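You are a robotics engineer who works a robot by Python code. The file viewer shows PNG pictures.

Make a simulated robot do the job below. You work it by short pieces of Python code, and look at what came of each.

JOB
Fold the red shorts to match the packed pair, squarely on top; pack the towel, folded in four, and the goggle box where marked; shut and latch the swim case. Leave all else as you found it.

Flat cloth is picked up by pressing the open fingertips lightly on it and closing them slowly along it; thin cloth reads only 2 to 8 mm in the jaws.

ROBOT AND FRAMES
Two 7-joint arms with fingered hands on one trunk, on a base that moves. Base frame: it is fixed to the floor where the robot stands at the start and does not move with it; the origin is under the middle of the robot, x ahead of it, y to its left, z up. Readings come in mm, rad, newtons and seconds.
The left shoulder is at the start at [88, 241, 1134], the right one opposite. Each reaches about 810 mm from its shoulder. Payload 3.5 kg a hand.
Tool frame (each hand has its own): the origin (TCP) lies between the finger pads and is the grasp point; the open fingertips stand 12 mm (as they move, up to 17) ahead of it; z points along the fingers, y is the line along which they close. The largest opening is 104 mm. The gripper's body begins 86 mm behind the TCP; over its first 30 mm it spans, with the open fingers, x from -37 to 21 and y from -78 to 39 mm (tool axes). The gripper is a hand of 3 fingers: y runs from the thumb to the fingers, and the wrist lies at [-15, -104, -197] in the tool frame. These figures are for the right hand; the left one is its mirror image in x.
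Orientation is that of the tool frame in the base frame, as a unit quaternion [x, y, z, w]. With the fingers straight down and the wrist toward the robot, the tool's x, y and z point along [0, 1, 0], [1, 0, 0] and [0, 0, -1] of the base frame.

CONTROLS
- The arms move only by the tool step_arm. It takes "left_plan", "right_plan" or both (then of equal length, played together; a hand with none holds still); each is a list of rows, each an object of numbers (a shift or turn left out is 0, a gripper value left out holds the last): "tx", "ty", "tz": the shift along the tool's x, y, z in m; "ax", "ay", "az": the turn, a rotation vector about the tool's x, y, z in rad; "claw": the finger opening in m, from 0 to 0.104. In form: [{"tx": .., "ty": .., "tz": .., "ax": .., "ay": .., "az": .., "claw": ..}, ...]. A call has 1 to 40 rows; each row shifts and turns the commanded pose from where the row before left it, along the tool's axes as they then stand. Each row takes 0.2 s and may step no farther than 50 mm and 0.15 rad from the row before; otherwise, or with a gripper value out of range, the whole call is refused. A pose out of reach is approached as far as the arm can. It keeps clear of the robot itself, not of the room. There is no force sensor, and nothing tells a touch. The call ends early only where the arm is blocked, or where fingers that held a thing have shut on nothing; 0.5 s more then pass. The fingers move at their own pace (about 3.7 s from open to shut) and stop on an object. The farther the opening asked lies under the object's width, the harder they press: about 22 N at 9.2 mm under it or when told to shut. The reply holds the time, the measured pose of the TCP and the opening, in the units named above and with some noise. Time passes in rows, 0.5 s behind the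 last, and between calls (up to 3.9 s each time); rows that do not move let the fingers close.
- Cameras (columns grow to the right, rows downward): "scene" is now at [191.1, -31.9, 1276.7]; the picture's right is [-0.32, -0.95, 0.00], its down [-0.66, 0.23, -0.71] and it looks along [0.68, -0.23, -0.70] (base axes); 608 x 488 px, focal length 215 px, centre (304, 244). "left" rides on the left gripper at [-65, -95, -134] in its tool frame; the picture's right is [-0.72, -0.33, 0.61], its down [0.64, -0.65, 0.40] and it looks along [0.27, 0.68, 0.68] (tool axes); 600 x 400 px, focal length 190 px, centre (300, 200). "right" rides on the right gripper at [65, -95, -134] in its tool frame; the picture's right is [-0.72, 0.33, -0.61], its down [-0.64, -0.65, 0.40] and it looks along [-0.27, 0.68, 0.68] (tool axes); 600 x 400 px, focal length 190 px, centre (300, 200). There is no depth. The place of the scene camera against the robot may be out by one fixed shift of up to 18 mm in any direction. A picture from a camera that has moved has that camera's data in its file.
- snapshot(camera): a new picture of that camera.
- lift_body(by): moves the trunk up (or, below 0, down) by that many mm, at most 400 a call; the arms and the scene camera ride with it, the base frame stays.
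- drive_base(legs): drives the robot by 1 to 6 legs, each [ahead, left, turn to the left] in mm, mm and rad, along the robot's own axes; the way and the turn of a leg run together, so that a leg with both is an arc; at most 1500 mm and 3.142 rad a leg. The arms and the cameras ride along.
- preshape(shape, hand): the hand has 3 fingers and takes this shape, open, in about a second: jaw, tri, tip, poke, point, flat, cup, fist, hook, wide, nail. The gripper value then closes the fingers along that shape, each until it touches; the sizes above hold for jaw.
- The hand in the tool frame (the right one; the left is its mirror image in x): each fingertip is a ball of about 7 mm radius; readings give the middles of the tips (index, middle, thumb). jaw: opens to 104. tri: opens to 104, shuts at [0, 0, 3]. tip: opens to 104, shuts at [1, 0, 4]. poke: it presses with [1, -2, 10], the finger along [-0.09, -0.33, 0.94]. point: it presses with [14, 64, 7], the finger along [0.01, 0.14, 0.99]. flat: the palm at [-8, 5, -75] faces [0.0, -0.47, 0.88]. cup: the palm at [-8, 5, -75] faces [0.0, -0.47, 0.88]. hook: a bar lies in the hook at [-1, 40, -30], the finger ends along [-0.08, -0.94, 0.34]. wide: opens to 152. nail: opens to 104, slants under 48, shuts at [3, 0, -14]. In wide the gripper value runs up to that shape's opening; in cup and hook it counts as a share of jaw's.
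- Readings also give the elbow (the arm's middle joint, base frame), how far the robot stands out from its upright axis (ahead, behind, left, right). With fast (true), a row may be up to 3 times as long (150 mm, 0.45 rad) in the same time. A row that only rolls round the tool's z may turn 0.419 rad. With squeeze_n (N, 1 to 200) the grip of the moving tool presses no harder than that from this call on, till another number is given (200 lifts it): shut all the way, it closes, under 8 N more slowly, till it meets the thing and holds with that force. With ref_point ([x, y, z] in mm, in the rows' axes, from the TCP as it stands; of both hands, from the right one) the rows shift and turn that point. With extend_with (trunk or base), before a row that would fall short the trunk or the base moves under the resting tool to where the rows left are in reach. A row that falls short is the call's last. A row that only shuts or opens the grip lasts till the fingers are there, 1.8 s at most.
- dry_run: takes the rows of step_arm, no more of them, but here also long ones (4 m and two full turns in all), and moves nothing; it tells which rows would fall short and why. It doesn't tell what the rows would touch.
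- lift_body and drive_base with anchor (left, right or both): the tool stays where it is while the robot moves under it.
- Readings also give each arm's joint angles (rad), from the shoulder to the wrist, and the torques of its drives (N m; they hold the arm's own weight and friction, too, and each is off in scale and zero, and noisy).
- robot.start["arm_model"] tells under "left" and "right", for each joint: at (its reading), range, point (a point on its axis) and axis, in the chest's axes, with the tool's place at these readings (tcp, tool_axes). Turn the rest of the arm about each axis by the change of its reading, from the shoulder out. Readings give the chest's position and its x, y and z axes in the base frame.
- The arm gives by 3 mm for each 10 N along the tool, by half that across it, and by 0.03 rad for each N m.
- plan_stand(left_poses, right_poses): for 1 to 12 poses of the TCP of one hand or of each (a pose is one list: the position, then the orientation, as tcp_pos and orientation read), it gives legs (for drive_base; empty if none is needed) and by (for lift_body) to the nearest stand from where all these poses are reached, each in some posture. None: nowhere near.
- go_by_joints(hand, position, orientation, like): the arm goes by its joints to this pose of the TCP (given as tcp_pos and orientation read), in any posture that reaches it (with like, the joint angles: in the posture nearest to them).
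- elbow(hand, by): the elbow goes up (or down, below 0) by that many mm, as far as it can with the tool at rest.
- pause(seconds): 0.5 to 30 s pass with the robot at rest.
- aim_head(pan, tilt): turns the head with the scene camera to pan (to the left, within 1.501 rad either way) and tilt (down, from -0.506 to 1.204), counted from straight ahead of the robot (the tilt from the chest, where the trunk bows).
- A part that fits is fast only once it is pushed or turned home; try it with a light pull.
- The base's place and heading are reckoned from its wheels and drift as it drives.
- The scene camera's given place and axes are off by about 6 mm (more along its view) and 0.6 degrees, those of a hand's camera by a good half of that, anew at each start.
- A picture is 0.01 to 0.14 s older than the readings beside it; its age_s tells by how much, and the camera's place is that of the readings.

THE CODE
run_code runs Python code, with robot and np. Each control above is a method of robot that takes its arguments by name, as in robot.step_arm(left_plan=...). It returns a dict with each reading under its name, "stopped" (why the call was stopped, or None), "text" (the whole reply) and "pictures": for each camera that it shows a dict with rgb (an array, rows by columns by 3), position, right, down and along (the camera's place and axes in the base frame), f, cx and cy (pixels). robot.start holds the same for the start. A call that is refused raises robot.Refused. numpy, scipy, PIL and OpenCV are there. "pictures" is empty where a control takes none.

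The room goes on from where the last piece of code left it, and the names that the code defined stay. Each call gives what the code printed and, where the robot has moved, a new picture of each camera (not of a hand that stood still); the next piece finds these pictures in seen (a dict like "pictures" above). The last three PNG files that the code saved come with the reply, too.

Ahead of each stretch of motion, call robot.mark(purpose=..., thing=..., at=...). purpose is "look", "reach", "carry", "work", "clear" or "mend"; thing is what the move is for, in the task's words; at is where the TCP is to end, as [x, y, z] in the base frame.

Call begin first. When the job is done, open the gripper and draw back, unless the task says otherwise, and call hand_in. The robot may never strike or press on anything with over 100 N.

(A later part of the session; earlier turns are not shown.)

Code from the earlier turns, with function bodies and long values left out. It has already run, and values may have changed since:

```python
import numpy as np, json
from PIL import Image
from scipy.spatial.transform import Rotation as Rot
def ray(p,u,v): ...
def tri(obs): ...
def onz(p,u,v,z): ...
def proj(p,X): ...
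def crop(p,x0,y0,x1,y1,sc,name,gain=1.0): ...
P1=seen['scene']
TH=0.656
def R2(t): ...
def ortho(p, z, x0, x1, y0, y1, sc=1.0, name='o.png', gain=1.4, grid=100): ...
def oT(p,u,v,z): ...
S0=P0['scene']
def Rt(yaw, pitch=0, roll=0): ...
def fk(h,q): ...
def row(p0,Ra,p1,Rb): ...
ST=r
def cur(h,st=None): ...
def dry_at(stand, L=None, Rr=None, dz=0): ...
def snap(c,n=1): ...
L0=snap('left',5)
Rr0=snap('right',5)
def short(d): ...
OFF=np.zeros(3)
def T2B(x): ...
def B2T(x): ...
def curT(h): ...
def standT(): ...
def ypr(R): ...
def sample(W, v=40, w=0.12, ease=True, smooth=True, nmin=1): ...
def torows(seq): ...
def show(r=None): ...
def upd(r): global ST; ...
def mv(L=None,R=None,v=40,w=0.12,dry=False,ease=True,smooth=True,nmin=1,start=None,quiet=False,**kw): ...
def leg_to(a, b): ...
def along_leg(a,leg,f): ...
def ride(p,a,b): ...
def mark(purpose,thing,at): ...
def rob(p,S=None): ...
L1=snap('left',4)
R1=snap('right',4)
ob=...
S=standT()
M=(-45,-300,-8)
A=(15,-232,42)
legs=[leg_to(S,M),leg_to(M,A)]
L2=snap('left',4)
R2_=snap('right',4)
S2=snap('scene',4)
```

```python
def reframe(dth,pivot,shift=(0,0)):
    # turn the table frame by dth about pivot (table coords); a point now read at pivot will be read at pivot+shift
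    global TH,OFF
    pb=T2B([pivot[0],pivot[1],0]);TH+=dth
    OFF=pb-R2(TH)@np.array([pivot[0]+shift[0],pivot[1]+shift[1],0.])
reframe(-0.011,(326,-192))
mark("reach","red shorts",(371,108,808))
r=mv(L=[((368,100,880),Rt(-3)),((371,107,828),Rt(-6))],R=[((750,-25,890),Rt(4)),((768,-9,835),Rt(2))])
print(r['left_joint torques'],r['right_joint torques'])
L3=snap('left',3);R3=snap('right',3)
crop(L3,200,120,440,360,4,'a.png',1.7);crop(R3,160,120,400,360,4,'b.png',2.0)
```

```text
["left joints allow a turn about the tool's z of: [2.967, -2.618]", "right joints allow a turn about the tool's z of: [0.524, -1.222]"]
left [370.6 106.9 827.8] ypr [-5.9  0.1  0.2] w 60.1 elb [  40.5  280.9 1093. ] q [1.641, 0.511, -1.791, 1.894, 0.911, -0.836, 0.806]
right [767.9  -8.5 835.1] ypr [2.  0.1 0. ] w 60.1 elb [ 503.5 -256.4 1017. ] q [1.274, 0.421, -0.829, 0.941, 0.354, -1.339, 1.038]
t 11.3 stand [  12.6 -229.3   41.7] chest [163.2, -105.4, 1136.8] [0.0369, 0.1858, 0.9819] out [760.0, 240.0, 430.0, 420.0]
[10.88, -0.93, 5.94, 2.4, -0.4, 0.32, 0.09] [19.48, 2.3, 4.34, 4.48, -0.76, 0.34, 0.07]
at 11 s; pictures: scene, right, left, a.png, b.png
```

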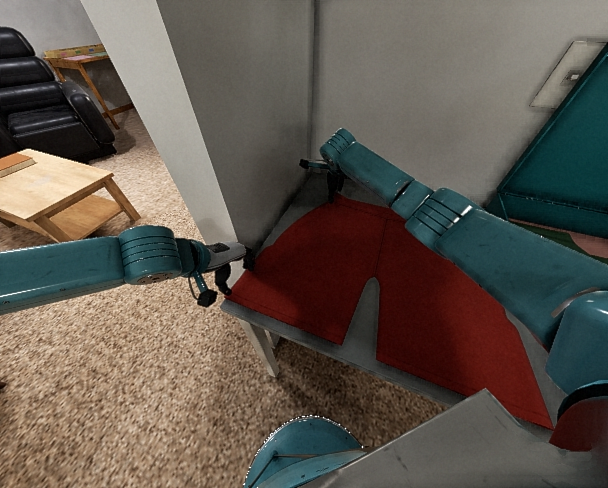

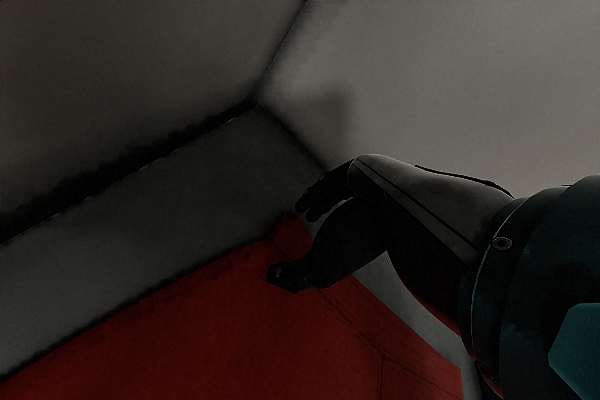

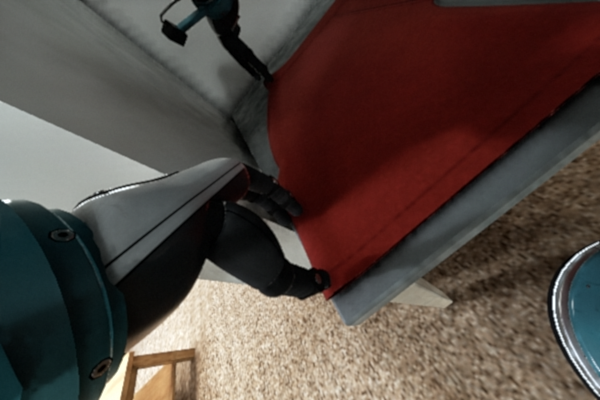

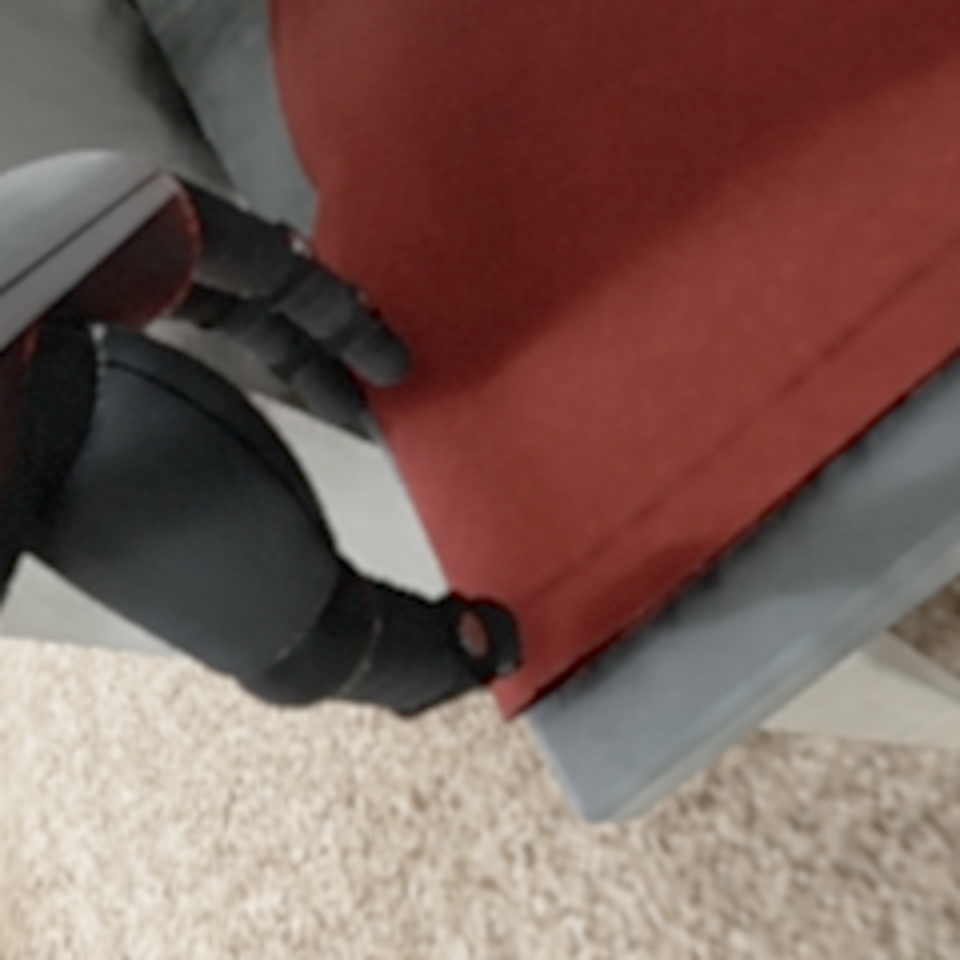

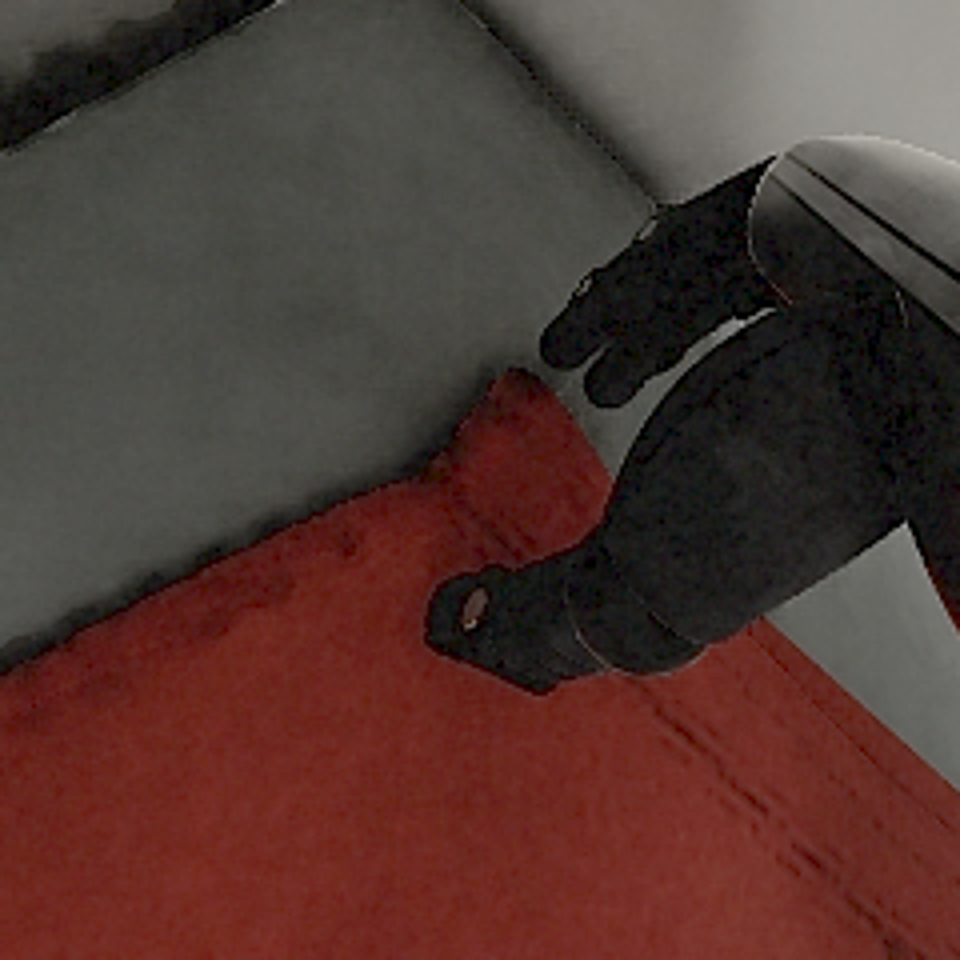

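```python
def tipsT(h):
    p,R=curT(h);return np.array(ST[h+'_fingertips'])@R.T+p
print(tipsT('left'),tipsT('right'))
def side(names,out):
    ims=[Image.open(n) for n in names];W=sum(i.width for i in ims);H=max(i.height for i in ims)
    o=Image.new('RGB',(W,H));x=0
    for i in ims: o.paste(i,(x,0));x+=i.width
    o.save(out)
import os
def multi(lst,z,x0,x1,y0,y1,sc,out,gain=1.8,grid=20):
    ns=[]
    for i,p in enumerate(lst):
        ortho(p,z,x0,x1,y0,y1,sc,f'/tmp/_m{i}.png',gain,grid);ns.append(f'/tmp/_m{i}.png')
    side(ns,out)
multi([L2,L3],800,290,470,20,160,4,'a.png')
multi([R2_,R3],800,680,860,-80,60,4,'b.png',2.2)
```

```text
[[406.8  97.3 823.3]
 [407.7 113.9 823.7]
 [331.8 110.9 824.5]] [[804.5  -1.5 830.9]
 [805.4 -17.6 831.2]
 [730.4  -9.9 831.7]]
at 11 s; pictures: _m0.png, _m1.png, b.png
```

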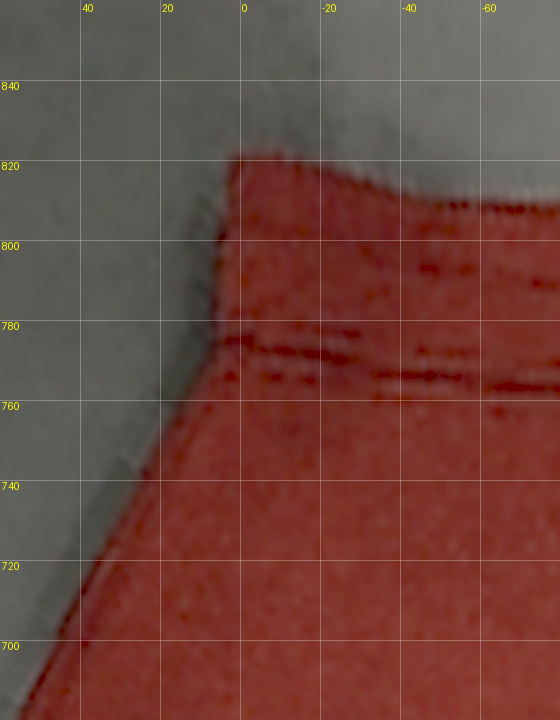

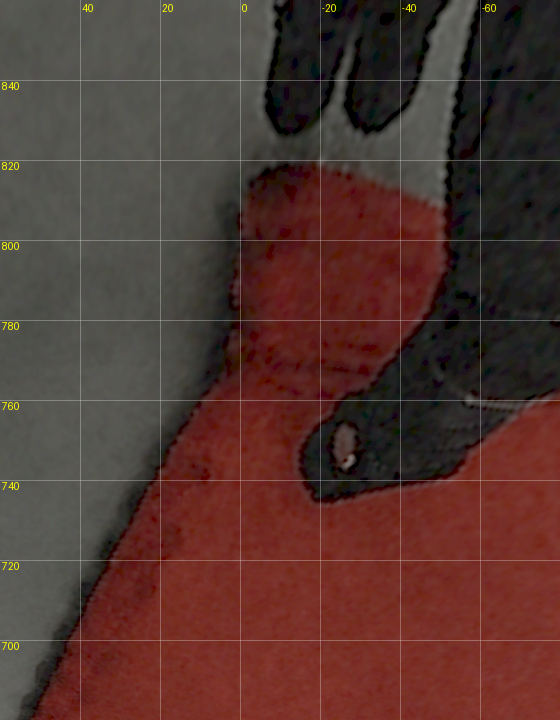

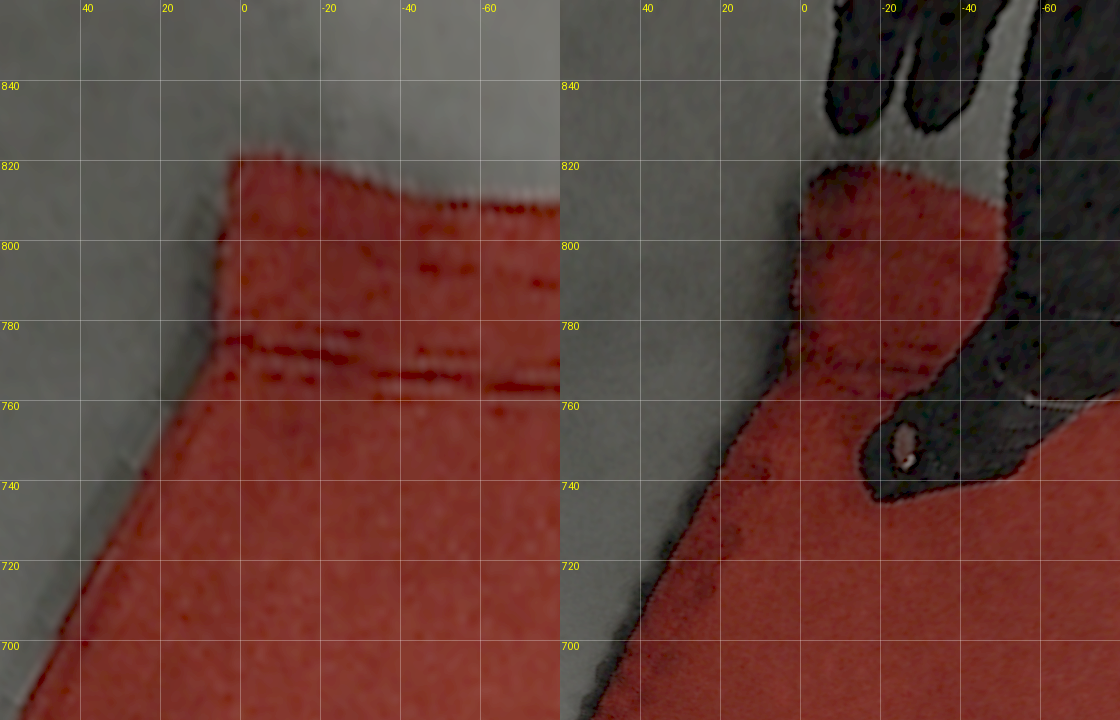

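View /workdir/runs/start0/a.png

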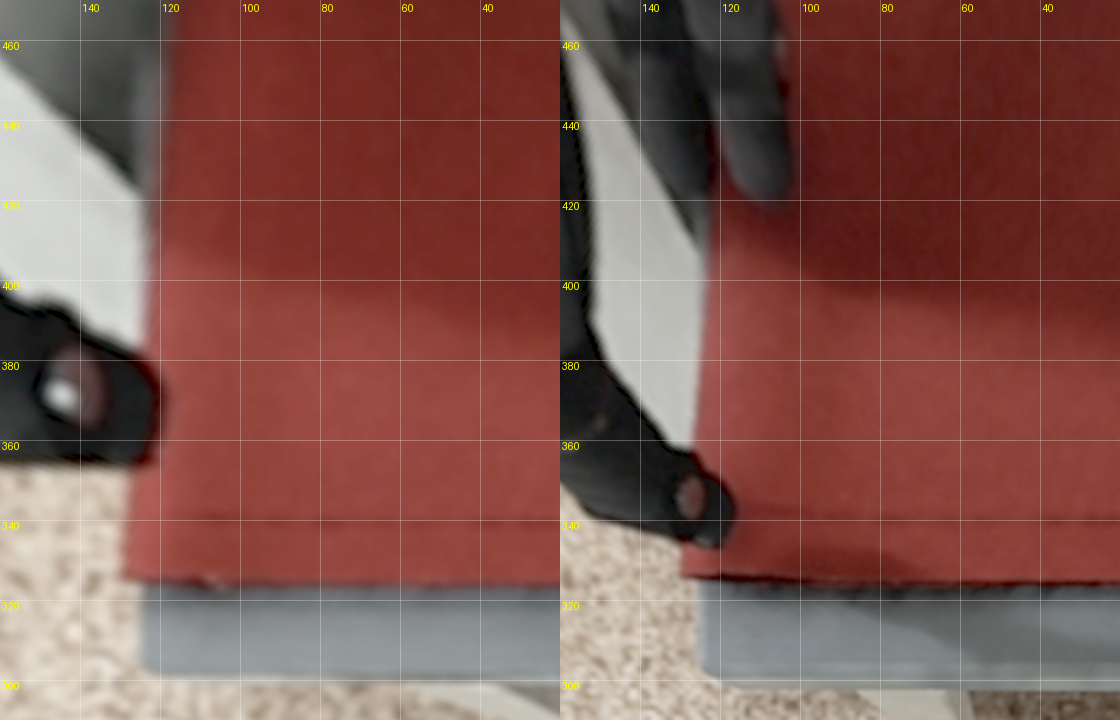

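```python
def multi(lst,z,x0,x1,y0,y1,sc,out,gain=1.8,grid=20):
    ims=[]
    for p in lst:
        ortho(p,z,x0,x1,y0,y1,sc,'/tmp/_m.bmp',gain,grid);ims.append(Image.open('/tmp/_m.bmp').copy())
    o=Image.new('RGB',(sum(i.width for i in ims),ims[0].height));x=0
    for i in ims: o.paste(i,(x,0));x+=i.width
    o.save(out)
def jac(h,st=None):
    st=st or ST;q=np.array(st[h+'_joint angles']);C=np.array(st['chest axes']).T
    p0,Ra,_=fk(h,q);J=np.zeros((6,7))
    for i in range(7):
        d=q.copy();d[i]+=1e-4;p1,Rb,_=fk(h,d)
        J[:3,i]=C@(p1-p0)/1e-4/1000;J[3:,i]=C@Rot.from_matrix(Rb@Ra.T).as_rotvec()/1e-4
    return J
def force(h,ref):
    dt=np.array(ST[h+'_joint torques'])-np.array(ref[h+'_joint torques'])
    return -np.linalg.lstsq(jac(h)[:3].T,dt,rcond=None)[0]@R2(TH)
ref=ST
mark("reach","red shorts",(374,107,808))
r=mv(L=[((374,107,808),Rt(-6))],R=[((765,-11,808),Rt(2))],v=12)
print(force('left',ref),force('right',ref));print(tipsT('left'),tipsT('right'))
```

```text
["left joints allow a turn about the tool's z of: [0.349, -2.793]", "right joints allow a turn about the tool's z of: [0.524, -1.222]"]
left [374.4 106.7 812.7] ypr [-5.9 -0.1 -0.1] w 60.1 elb [  45.3  277.3 1084. ] q [1.606, 0.492, -1.796, 1.847, 0.894, -0.813, 0.796]
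right [765.7 -10.7 812.5] ypr [2.  0.  0.3] w 59.8 elb [ 498.5 -256.3 1008. ] q [1.239, 0.412, -0.827, 0.913, 0.339, -1.29, 1.051]
t 12.6 stand [  12.5 -229.2   41.7] chest [162.5, -106.4, 1137.1] [0.0361, 0.1847, 0.9821] out [760.0, 240.0, 420.0, 420.0]
[-1.8  1.3  8.6] [ 0.5 -0.8  9.6]
[[410.6  97.2 808. ]
 [411.4 113.8 808.4]
 [335.6 110.6 809.6]] [[802.3  -3.6 808.2]
 [803.1 -19.8 808.5]
 [728.7 -12.4 809.4]]
at 13 s; pictures: scene, right, left
```

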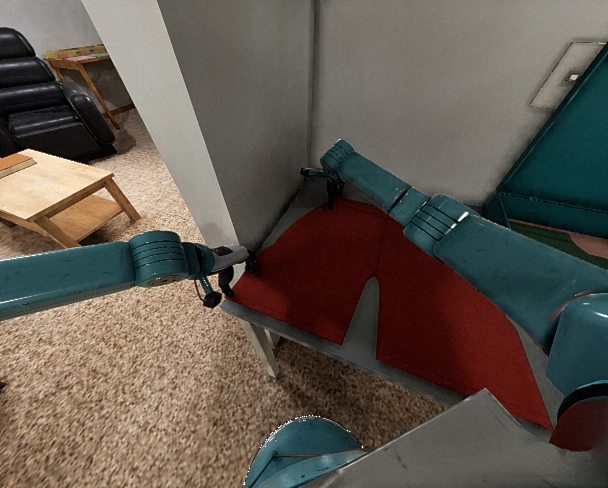

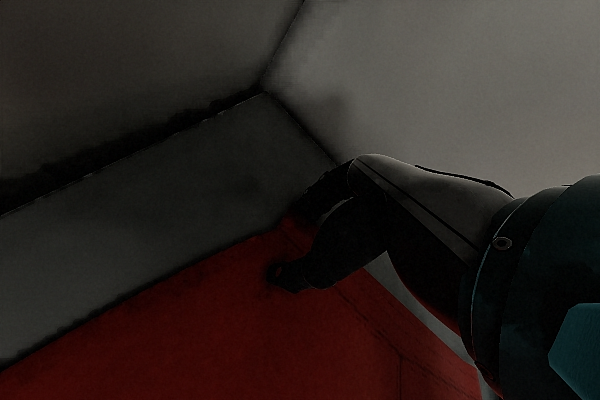

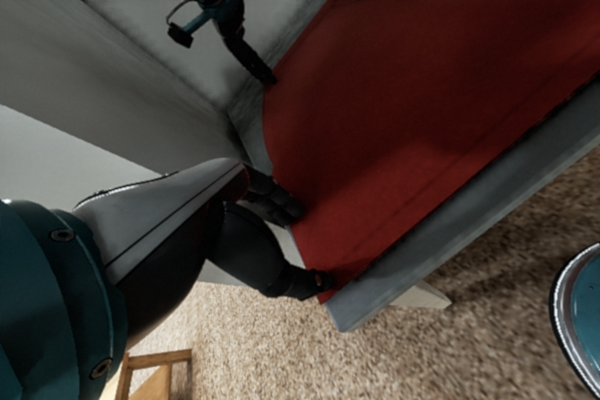

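```python
mark("work","red shorts",(374,107,812))
rows=[{'claw':c/1000} for c in(55,50,45,40,35,30,25,20,15)]+[{'claw':0.0}]
r=upd(robot.step_arm(left_plan=rows,right_plan=rows));show()
print(force('left',ref),force('right',ref));print(r['left_fingertips'],r['right_fingertips'])
def hands(gl=1.7,gr=1.9,name='a.png',n=2,sc=3.5):
    a=snap('left',n);b=snap('right',n)
    def c(p,box,g): 
        im=Image.fromarray((((p['rgb']/255.)**(1/g))*255).astype(np.uint8)).crop(box);return im.resize((int(im.width*sc),int(im.height*sc)),Image.BICUBIC)
    i1=c(a,(220,150,410,350),gl);i2=c(b,(190,150,380,350),gr)
    o=Image.new('RGB',(i1.width*2,i1.height));o.paste(i1,(0,0));o.paste(i2,(i1.width,0));o.save(name);return a,b
_=hands(1.8,2.4)
```

```text
["left joints allow a turn about the tool's z of: [0.349, -2.793]", "right joints allow a turn about the tool's z of: [0.524, -1.222]"]
left [375.2 105.6 812.3] ypr [-6.   0.5 -0.2] w 13.2 elb [  44.5  277.9 1082. ] q [1.6, 0.496, -1.794, 1.852, 0.881, -0.806, 0.803]
right [764.4 -10.1 811.1] ypr [ 2.  -0.1  0.2] w 12.5 elb [ 498.5 -256.3 1007. ] q [1.236, 0.414, -0.829, 0.92, 0.339, -1.293, 1.054]
t 16.9 stand [  12.5 -229.2   41.7] chest [162.8, -106.0, 1136.9] [0.0365, 0.1851, 0.982] out [750.0, 240.0, 420.0, 420.0]
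[ 2.7 -1.8  5.5] [-3.5 -0.4  6.2]
[[-6.0, 14.1, 3.1], [10.5, 8.8, 1.1], [-0.8, -1.2, -1.0]] [[4.5, 9.1, 1.5], [-11.0, 10.9, 2.3], [-0.8, -7.0, -0.7]]
at 17 s; pictures: scene, right, left, a.png
```

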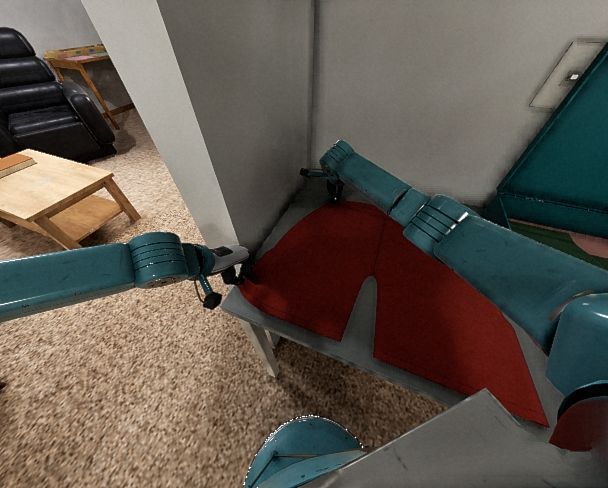

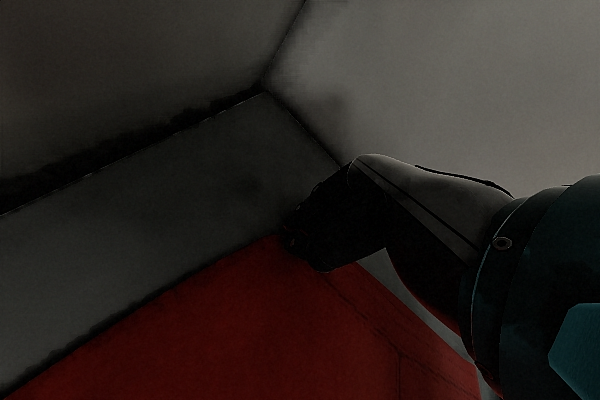

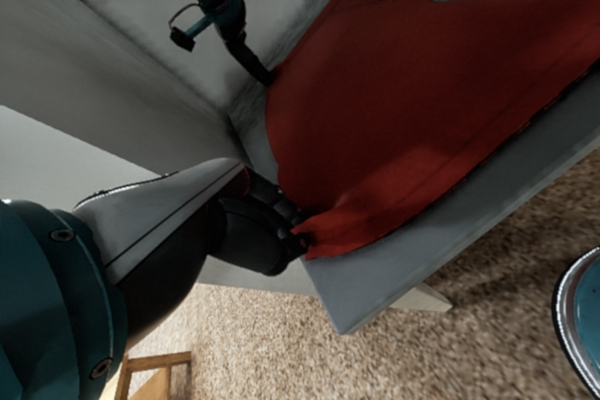

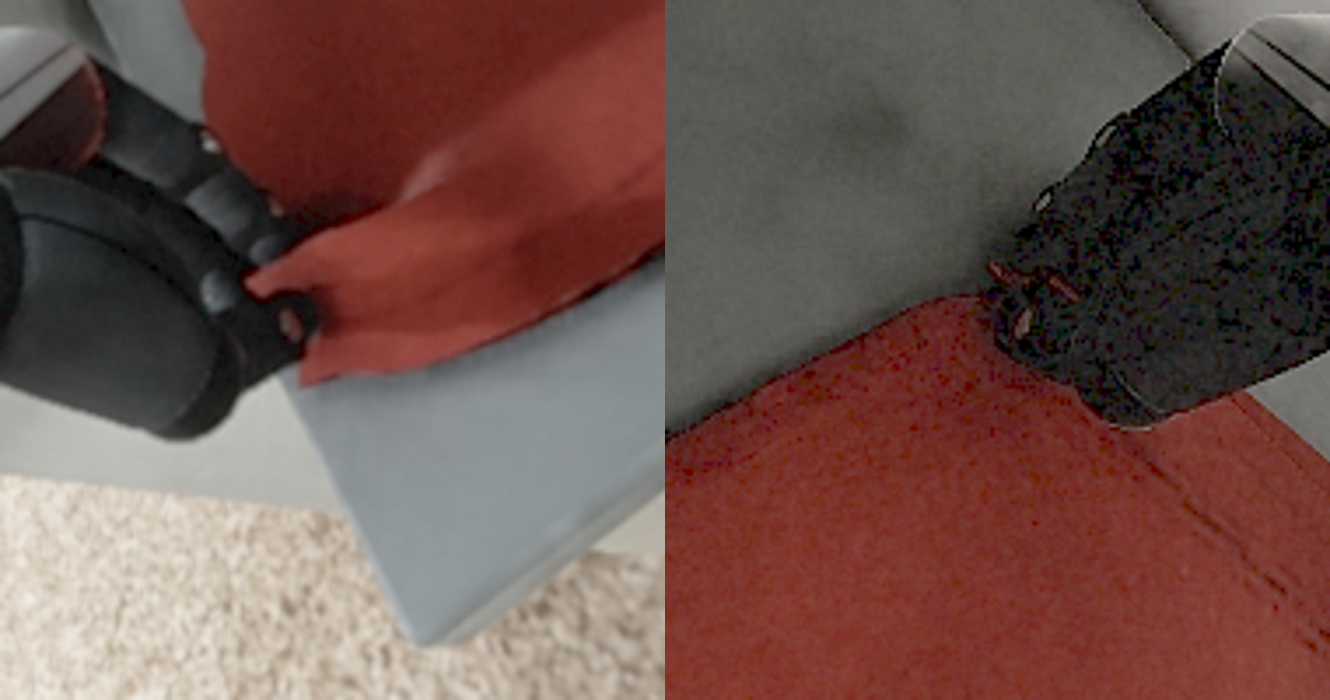

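```python
mark("work","red shorts",(380,0,972))
Lw=[((376,92,860),Rt(-6,0,3)),((382,0,975),Rt(-6,0,15))]
Rw=[((765,-18,845),Rt(2,0,3)),((768,-68,925),Rt(0,0,15))]
mv(L=Lw,R=Rw,v=25,dry=True)
r=mv(L=Lw,R=Rw,v=25)
_=hands(1.8,2.2)
```

```text
10 rows: every row is in reach
["left joints allow a turn about the tool's z of: [2.443, -1.571]", "right joints allow a turn about the tool's z of: [1.222, -1.745]"]
left [382.2   1.6 970.4] ypr [-6.  -0.9 14.9] w 6.2 elb [ 132.2  213.2 1192. ] q [1.962, 0.136, -1.628, 2.005, 1.065, -1.351, 1.044]
right [768.3 -68.3 922.4] ypr [ 0.4  0.  14.7] w 5.1 elb [ 521.2 -356.  1019. ] q [1.157, 0.737, -0.627, 1.419, 0.565, -1.433, 1.112]
t 19.3 stand [  12.5 -229.2   41.7] chest [163.2, -105.3, 1137.2] [0.0368, 0.1856, 0.9819] out [700.0, 240.0, 310.0, 500.0]
at 20 s; pictures: scene, right, left, a.png
```

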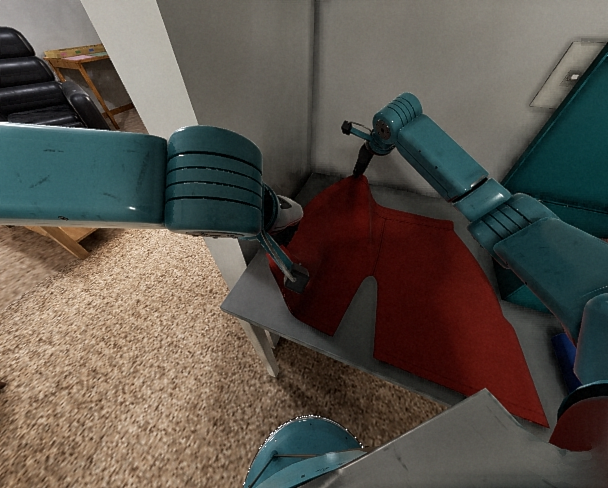

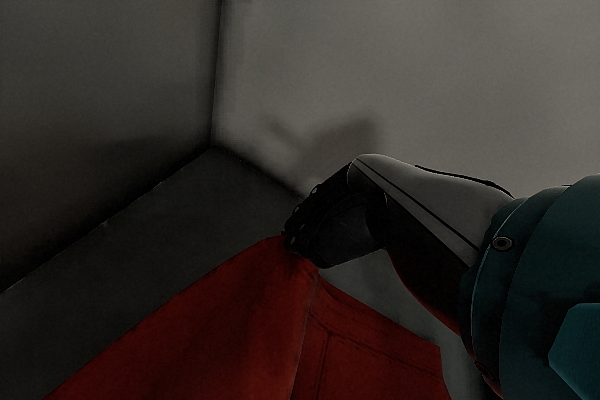

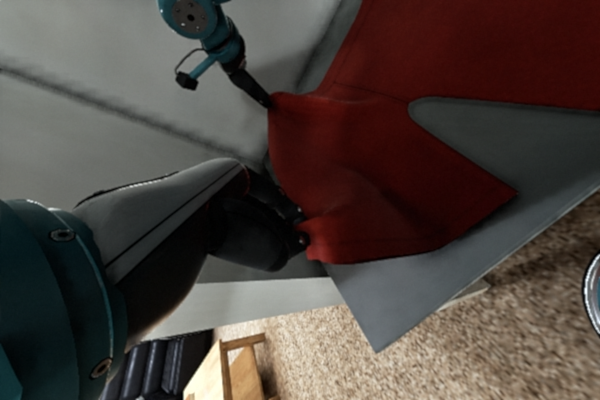

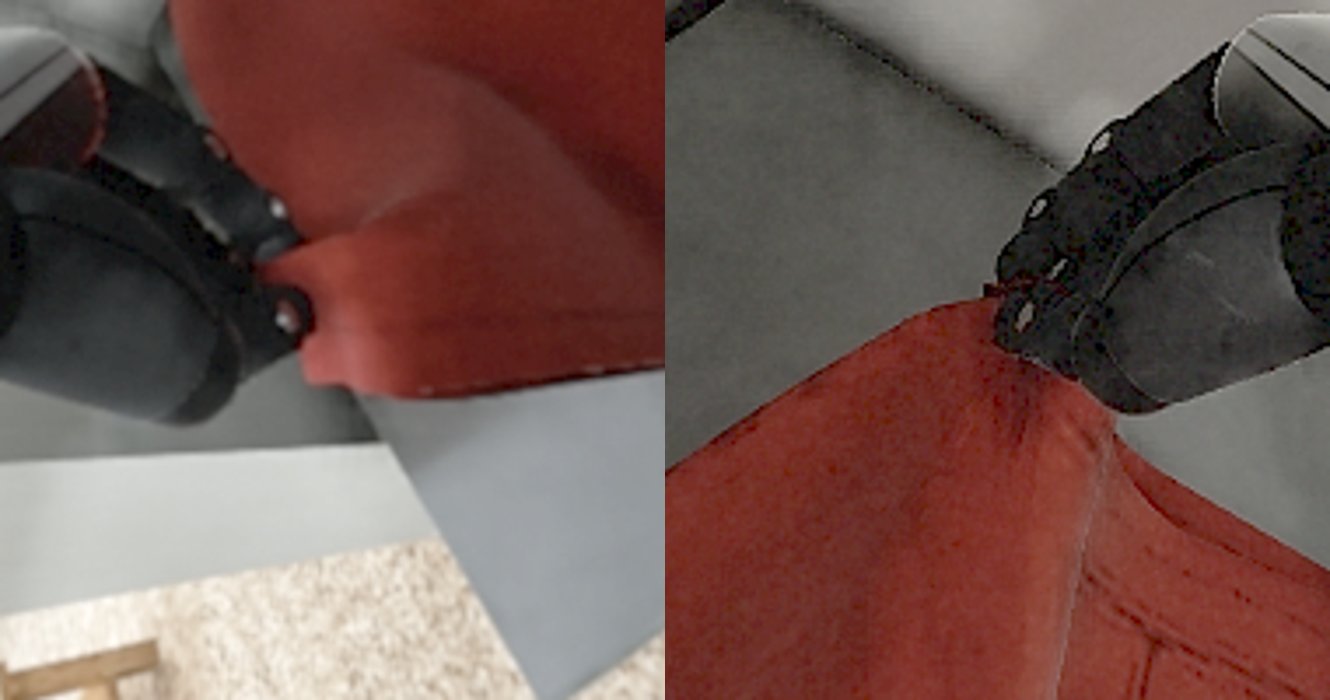

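```python
apL=((388,-190,1065),Rt(-6,0,20));apR=((768,-200,965),Rt(8,0,28))
print(short(dry_at(standT(),L=[((385,-90,1040),Rt(-6,0,18)),apL],Rr=[((768,-130,955),Rt(4,0,22)),apR])))
for B in[(40,-690,55),(40,-660,54),(40,-640,52),(55,-670,54),(30,-640,55),(60,-690,54),(50,-650,50)]:
  for yw,rl in((-10,20),(-10,30)):
    print(B,rl,short(dry_at(B,L=[apL,((385,-350,950),Rt(-6,0,22)),((380,-492,820),Rt(yw,0,rl))],Rr=[apR,((768,-290,900),Rt(4,0,32)),((768,-376,820),Rt(0,0,40))]))[:150])
```

```text
left hand would fall short: row 2 (row 2: joint 2 at its end (1 is at the shoulder); short by 11.0 mm and 0.0 rad; the last pose is in reach with the trunk moved by 250.0 mm; with extend_with the robot looks for a place from which the rows are in reach)
(40, -690, 55) 20 right hand would fall short: row 1 (row 1: the arm is stretched; short by 5.0 mm and 0.0 rad; another posture of the arm reaches the last pose; with e
(40, -690, 55) 30 right hand would fall short: row 1 (row 1: the arm is stretched; short by 5.0 mm and 0.0 rad; another posture of the arm reaches the last pose; with e
(40, -660, 54) 20 every row is in reach
(40, -660, 54) 30 left hand would fall short: row 3 (row 3: the arm would meet the robot's body; short by 14.0 mm and 0.017 rad; the last pose is in reach with the trun
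(40, -640, 52) 20 every row is in reach
(40, -640, 52) 30 left hand would fall short: row 3 (row 3: the arm would meet the robot's body; short by 36.0 mm and 0.035 rad; the last pose is in reach with the trun
(55, -670, 54) 20 every row is in reach
(55, -670, 54) 30 left hand would fall short: row 3 (row 3: the arm would meet the robot's body; short by 32.0 mm and 0.017 rad; the last pose is in reach with the trun
(30, -640, 55) 20 every row is in reach
(30, -640, 55) 30 left hand would fall short: row 3 (row 3: the arm would meet the robot's body; short by 9.0 mm and 0.0 rad; the last pose is in reach with the trunk m
(60, -690, 54) 20 every row is in reach
(60, -690, 54) 30 left hand would fall short: row 3 (row 3: the arm would meet the robot's body; short by 17.0 mm and 0.017 rad; the last pose is in reach with the trun
(50, -650, 50) 20 every row is in reach
(50, -650, 50) 30 left hand would fall short: row 3 (row 3: the arm would meet the robot's body; short by 45.0 mm and 0.035 rad; the last pose is in reach with the trun
at 20 s; pictures: scene
```

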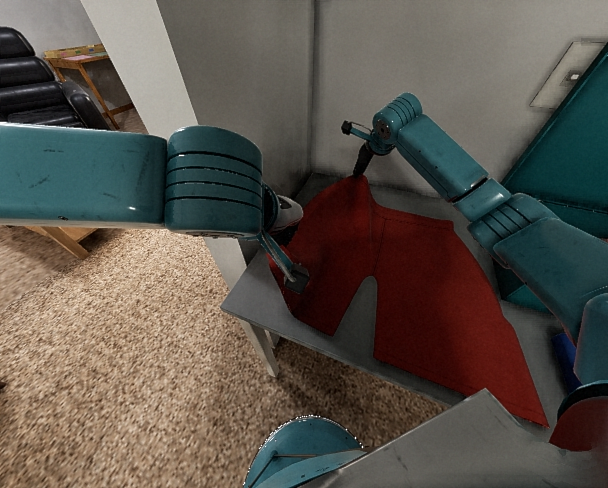

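```python
apL=((388,-140,1066),Rt(-6,0,16));apR=((768,-195,968),Rt(8,0,28))
Lw=[((385,-65,1030),Rt(-6,0,16)),apL];Rw=[((768,-125,957),Rt(4,0,22)),apR]
mv(L=Lw,R=Rw,v=25,dry=True)
B=(48,-668,54);leg=leg_to(standT(),B);print(leg)
for f in(.33,.66,1):
    b=along_leg(standT(),leg,f);print(b,short(dry_at(b,L=[apL],Rr=[apR]))[:150])
mark("work","red shorts",apL[0])
r=mv(L=Lw,R=Rw,v=25)
```

```text
9 rows: every row is in reach
[-302.1161661873782, -321.36544635934877, 0.21447779607693795]
[  13.8 -374.7   45.8] every row is in reach
[  25.4 -519.8   49.8] every row is in reach
[  48. -668.   54.] every row is in reach
["left joints allow a turn about the tool's z of: [1.571, -0.349]", "right joints allow a turn about the tool's z of: [1.92, -1.571]"]
left [ 387.8 -141.  1066. ] ypr [-6.   0.1 15.9] w 6.2 elb [ 162.2   81.8 1298. ] q [2.374, -0.262, -1.518, 1.731, 1.433, -1.353, 1.173]
right [ 767.8 -194.8  968.1] ypr [ 7.5  0.2 27.9] w 5.1 elb [ 489.2 -503.3 1052. ] q [0.759, 1.206, -0.271, 1.634, 1.108, -1.131, 0.935]
t 22.4 stand [  12.5 -229.2   41.7] chest [163.3, -105.3, 1137.4] [0.0369, 0.1855, 0.982] out [620.0, 240.0, 300.0, 590.0]
at 22 s; pictures: scene, right, left
```

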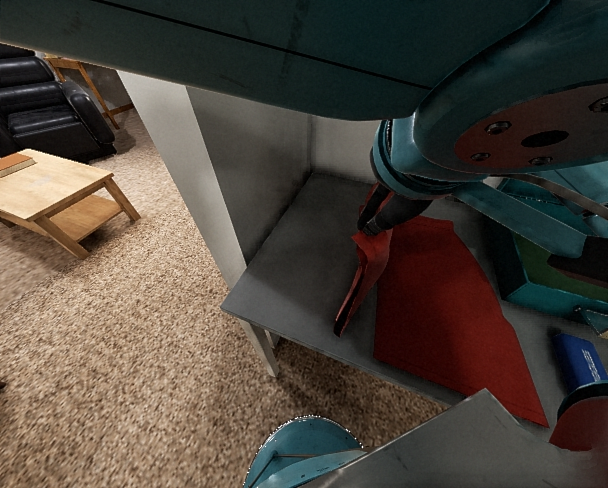

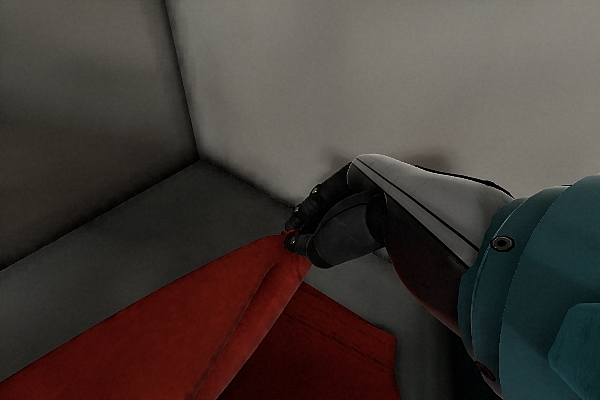

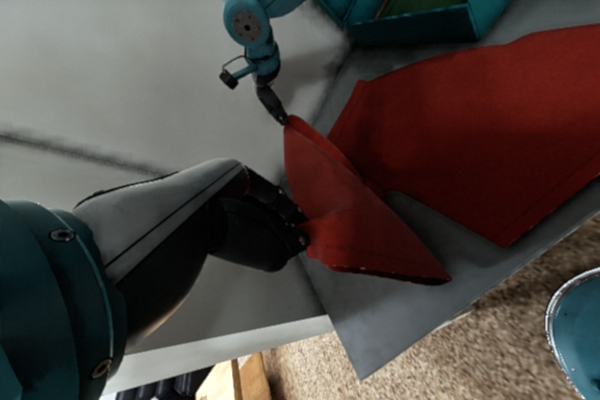

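```python
r=upd(robot.drive_base(legs=[leg],anchor="both"));show()
L4=snap('left',3);R4=snap('right',3);S4=snap('scene',3)
multi([L4,S4],802,280,900,-600,-60,1.3,'a.png',1.7,50)
```

```text
left [ 386.  -141.6 1065.7] ypr [-6.  -0.  16.1] w 6.2 elb [   2.  -184.4 1214. ] q [2.044, 0.372, -1.588, 1.356, 1.59, -1.047, -0.101]
right [ 765.8 -195.   968.1] ypr [ 8.  -0.  28.2] w 2.0 elb [ 520.5 -543.2 1092. ] q [1.541, 0.279, -0.654, 0.581, 0.445, -1.059, 1.108]
t 33.0 stand [  50.6 -670.4   54. ] chest [441.1, -435.0, 1137.4] [-0.0039, 0.189, 0.982] out [830.0, 240.0, 390.0, 380.0]
at 34 s; pictures: scene, right, a.png
```

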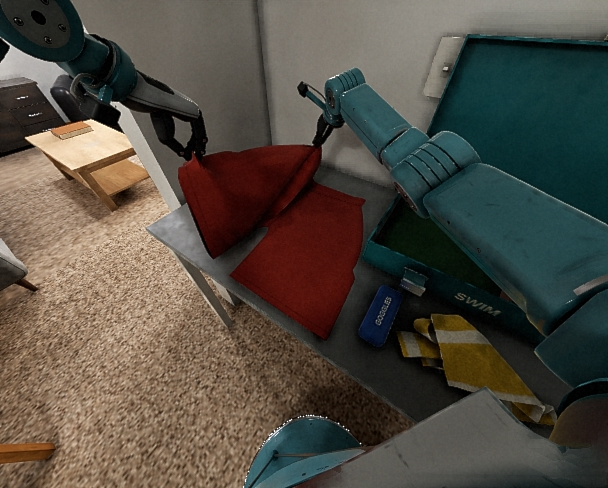

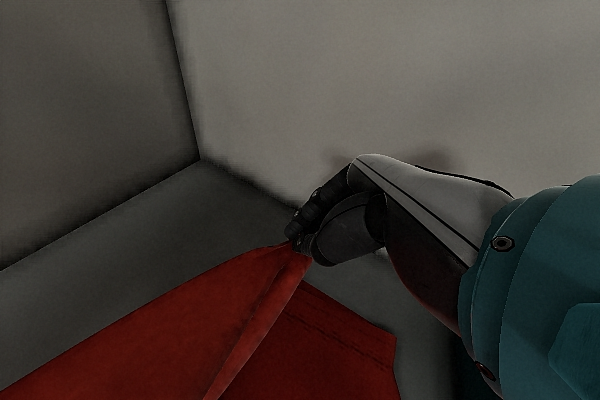

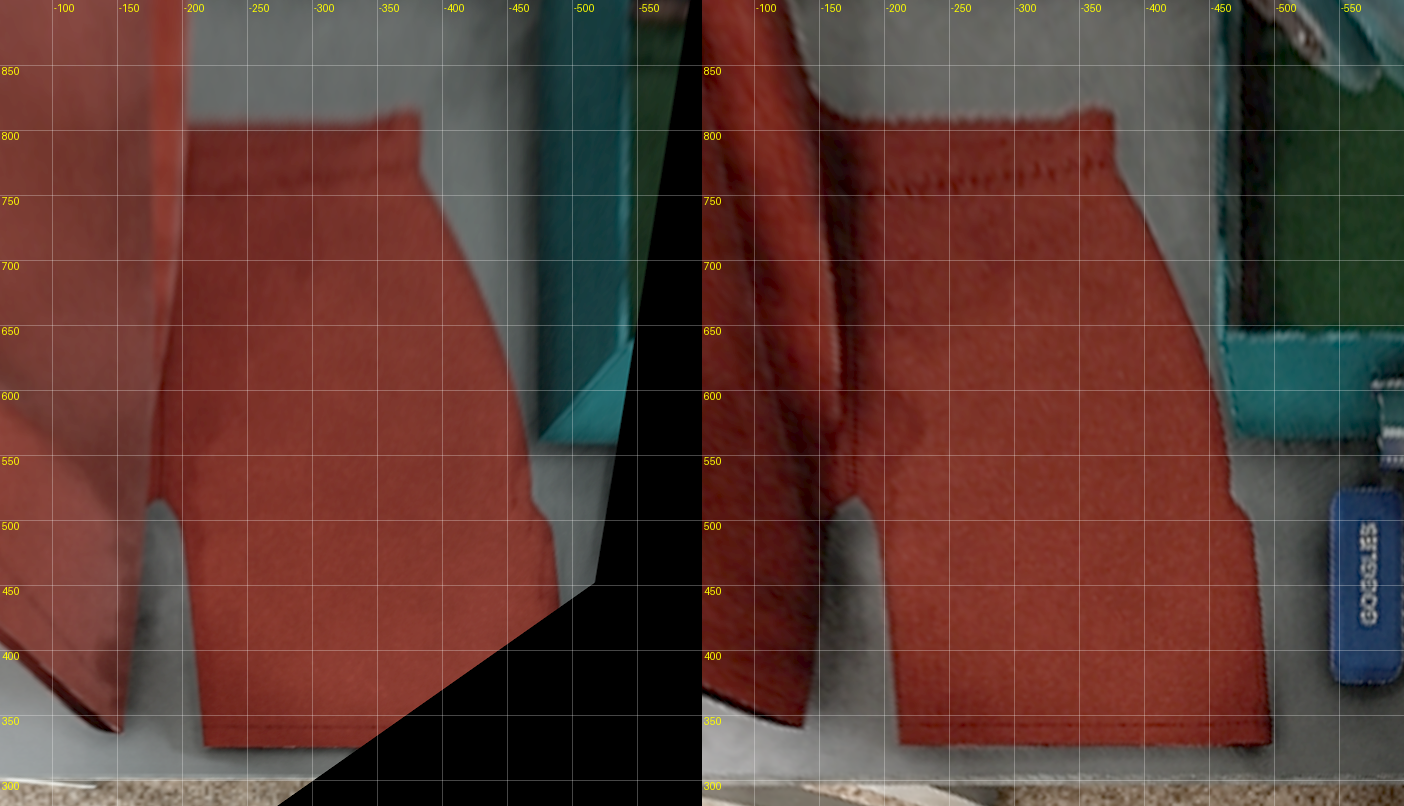

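```python
reframe(0,(560,-474),(0,-10))
Lw=[((384,-290,1035),Rt(-6,0,18)),((380,-420,935),Rt(-6,0,20)),((377,-492,836),Rt(-6,0,22))]
Rw=[((767,-270,945),Rt(5,0,32)),((768,-342,888),Rt(2,0,36)),((769,-381,830),Rt(0,0,40))]
mv(L=Lw,R=Rw,v=28,dry=True)
mark("work","red shorts",Lw[-1][0])
r=mv(L=Lw,R=Rw,v=28)
L5,R5=hands(1.8,2.0);S5=snap('scene',3)
multi([L5,S5],806,280,900,-600,-60,1.3,'b.png',1.7,50)
```

```text
17 rows: every row is in reach
["left joints allow a turn about the tool's z of: [1.745, 0.0]", "right joints allow a turn about the tool's z of: [1.745, -0.698]"]
left [ 377.4 -492.4  836. ] ypr [-6.1  0.2 22.1] w 6.2 elb [ 136.1 -294.  1046. ] q [1.475, -0.188, -1.778, 1.902, 0.513, -1.513, 0.988]
right [ 768.9 -381.3  830.5] ypr [ 0.  -0.1 40.2] w 1.8 elb [ 538.2 -769.2  953. ] q [0.686, 0.794, -0.421, 1.492, 0.408, -0.901, 1.562]
t 37.4 stand [  50.6 -680.4   54. ] chest [441.3, -435.2, 1138.0] [-0.0037, 0.1884, 0.9821] out [680.0, 240.0, 300.0, 520.0]
at 38 s; pictures: scene, right, left, a.png, b.png
```

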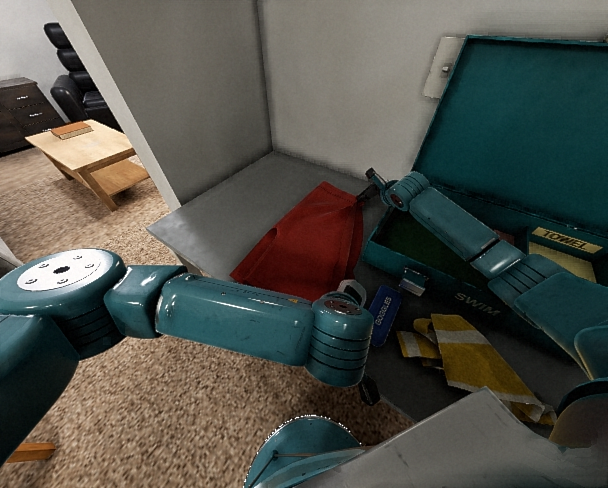

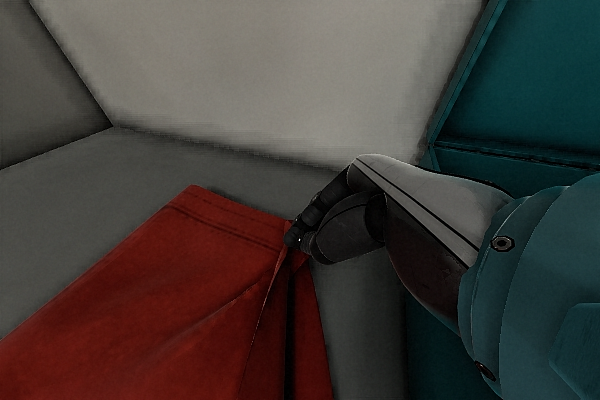

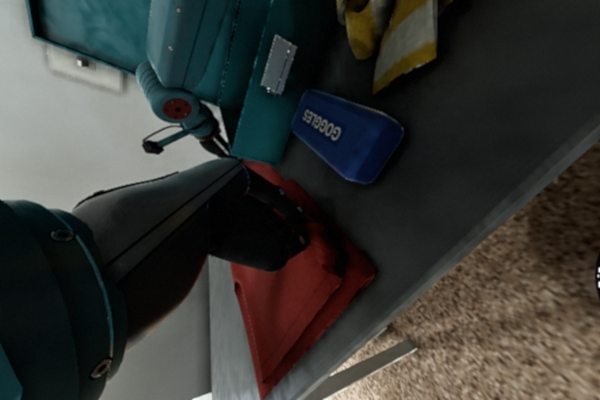

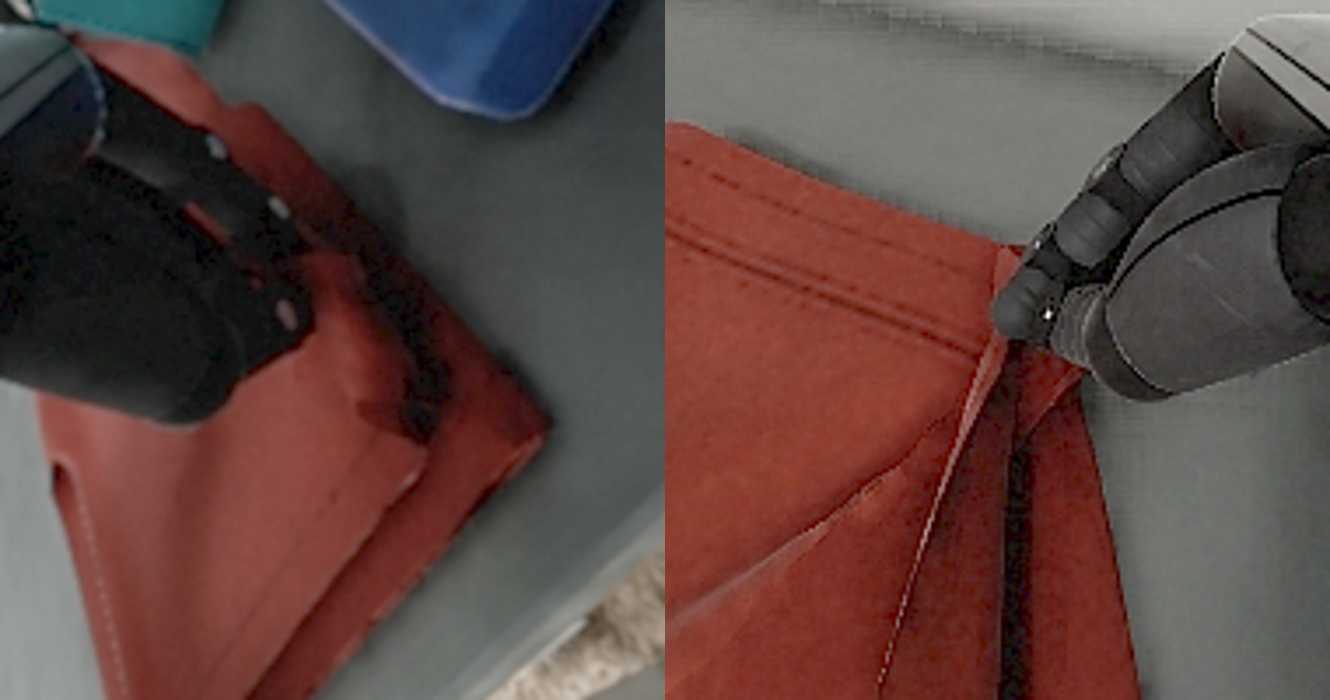

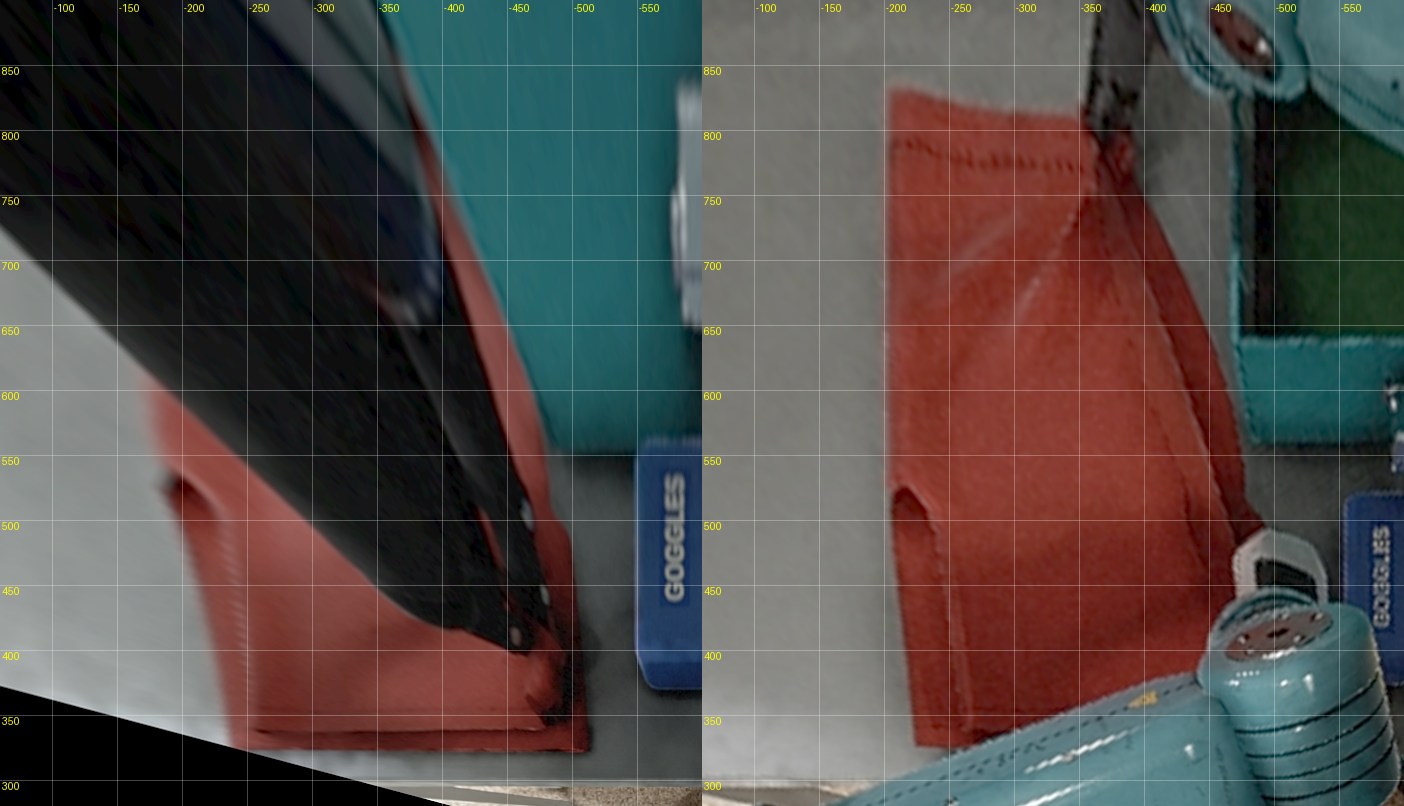

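```python
Lw=[((379,-400,935),Rt(-6,0,22)),((381,-290,1020),Rt(-6,0,22)),((382,-205,1058),Rt(-6,0,22))]
Rw=[((768,-325,885),Rt(2,0,38)),((767,-262,932),Rt(5,0,36)),((766,-208,955),Rt(8,0,34))]
mv(L=Lw,R=Rw,v=32,dry=True)
mark("mend","red shorts",Lw[-1][0])
r=mv(L=Lw,R=Rw,v=32)
L6,R6=snap('left',2),snap('right',2);S6=snap('scene',3)
multi([L6,S6],804,280,900,-600,-60,1.3,'b.png',1.7,50)
```

```text
14 rows: every row is in reach
["left joints allow a turn about the tool's z of: [1.396, -2.443]", "right joints allow a turn about the tool's z of: [0.349, -0.698]"]
left [ 381.6 -204.3 1058.1] ypr [-5.7 -0.3 22.1] w 5.9 elb [  22.8 -190.  1139. ] q [1.742, 0.316, -1.166, 1.625, 1.107, -1.398, 0.073]
right [ 766.1 -207.   954.9] ypr [ 7.7  0.3 34. ] w 2.0 elb [ 529.9 -574.  1058. ] q [1.419, 0.344, -0.597, 0.756, 0.442, -1.021, 1.175]
t 40.9 stand [  50.6 -680.4   54. ] chest [441.3, -434.9, 1136.8] [-0.0037, 0.1895, 0.9819] out [830.0, 240.0, 380.0, 400.0]
at 42 s; pictures: scene, right, left, b.png
```

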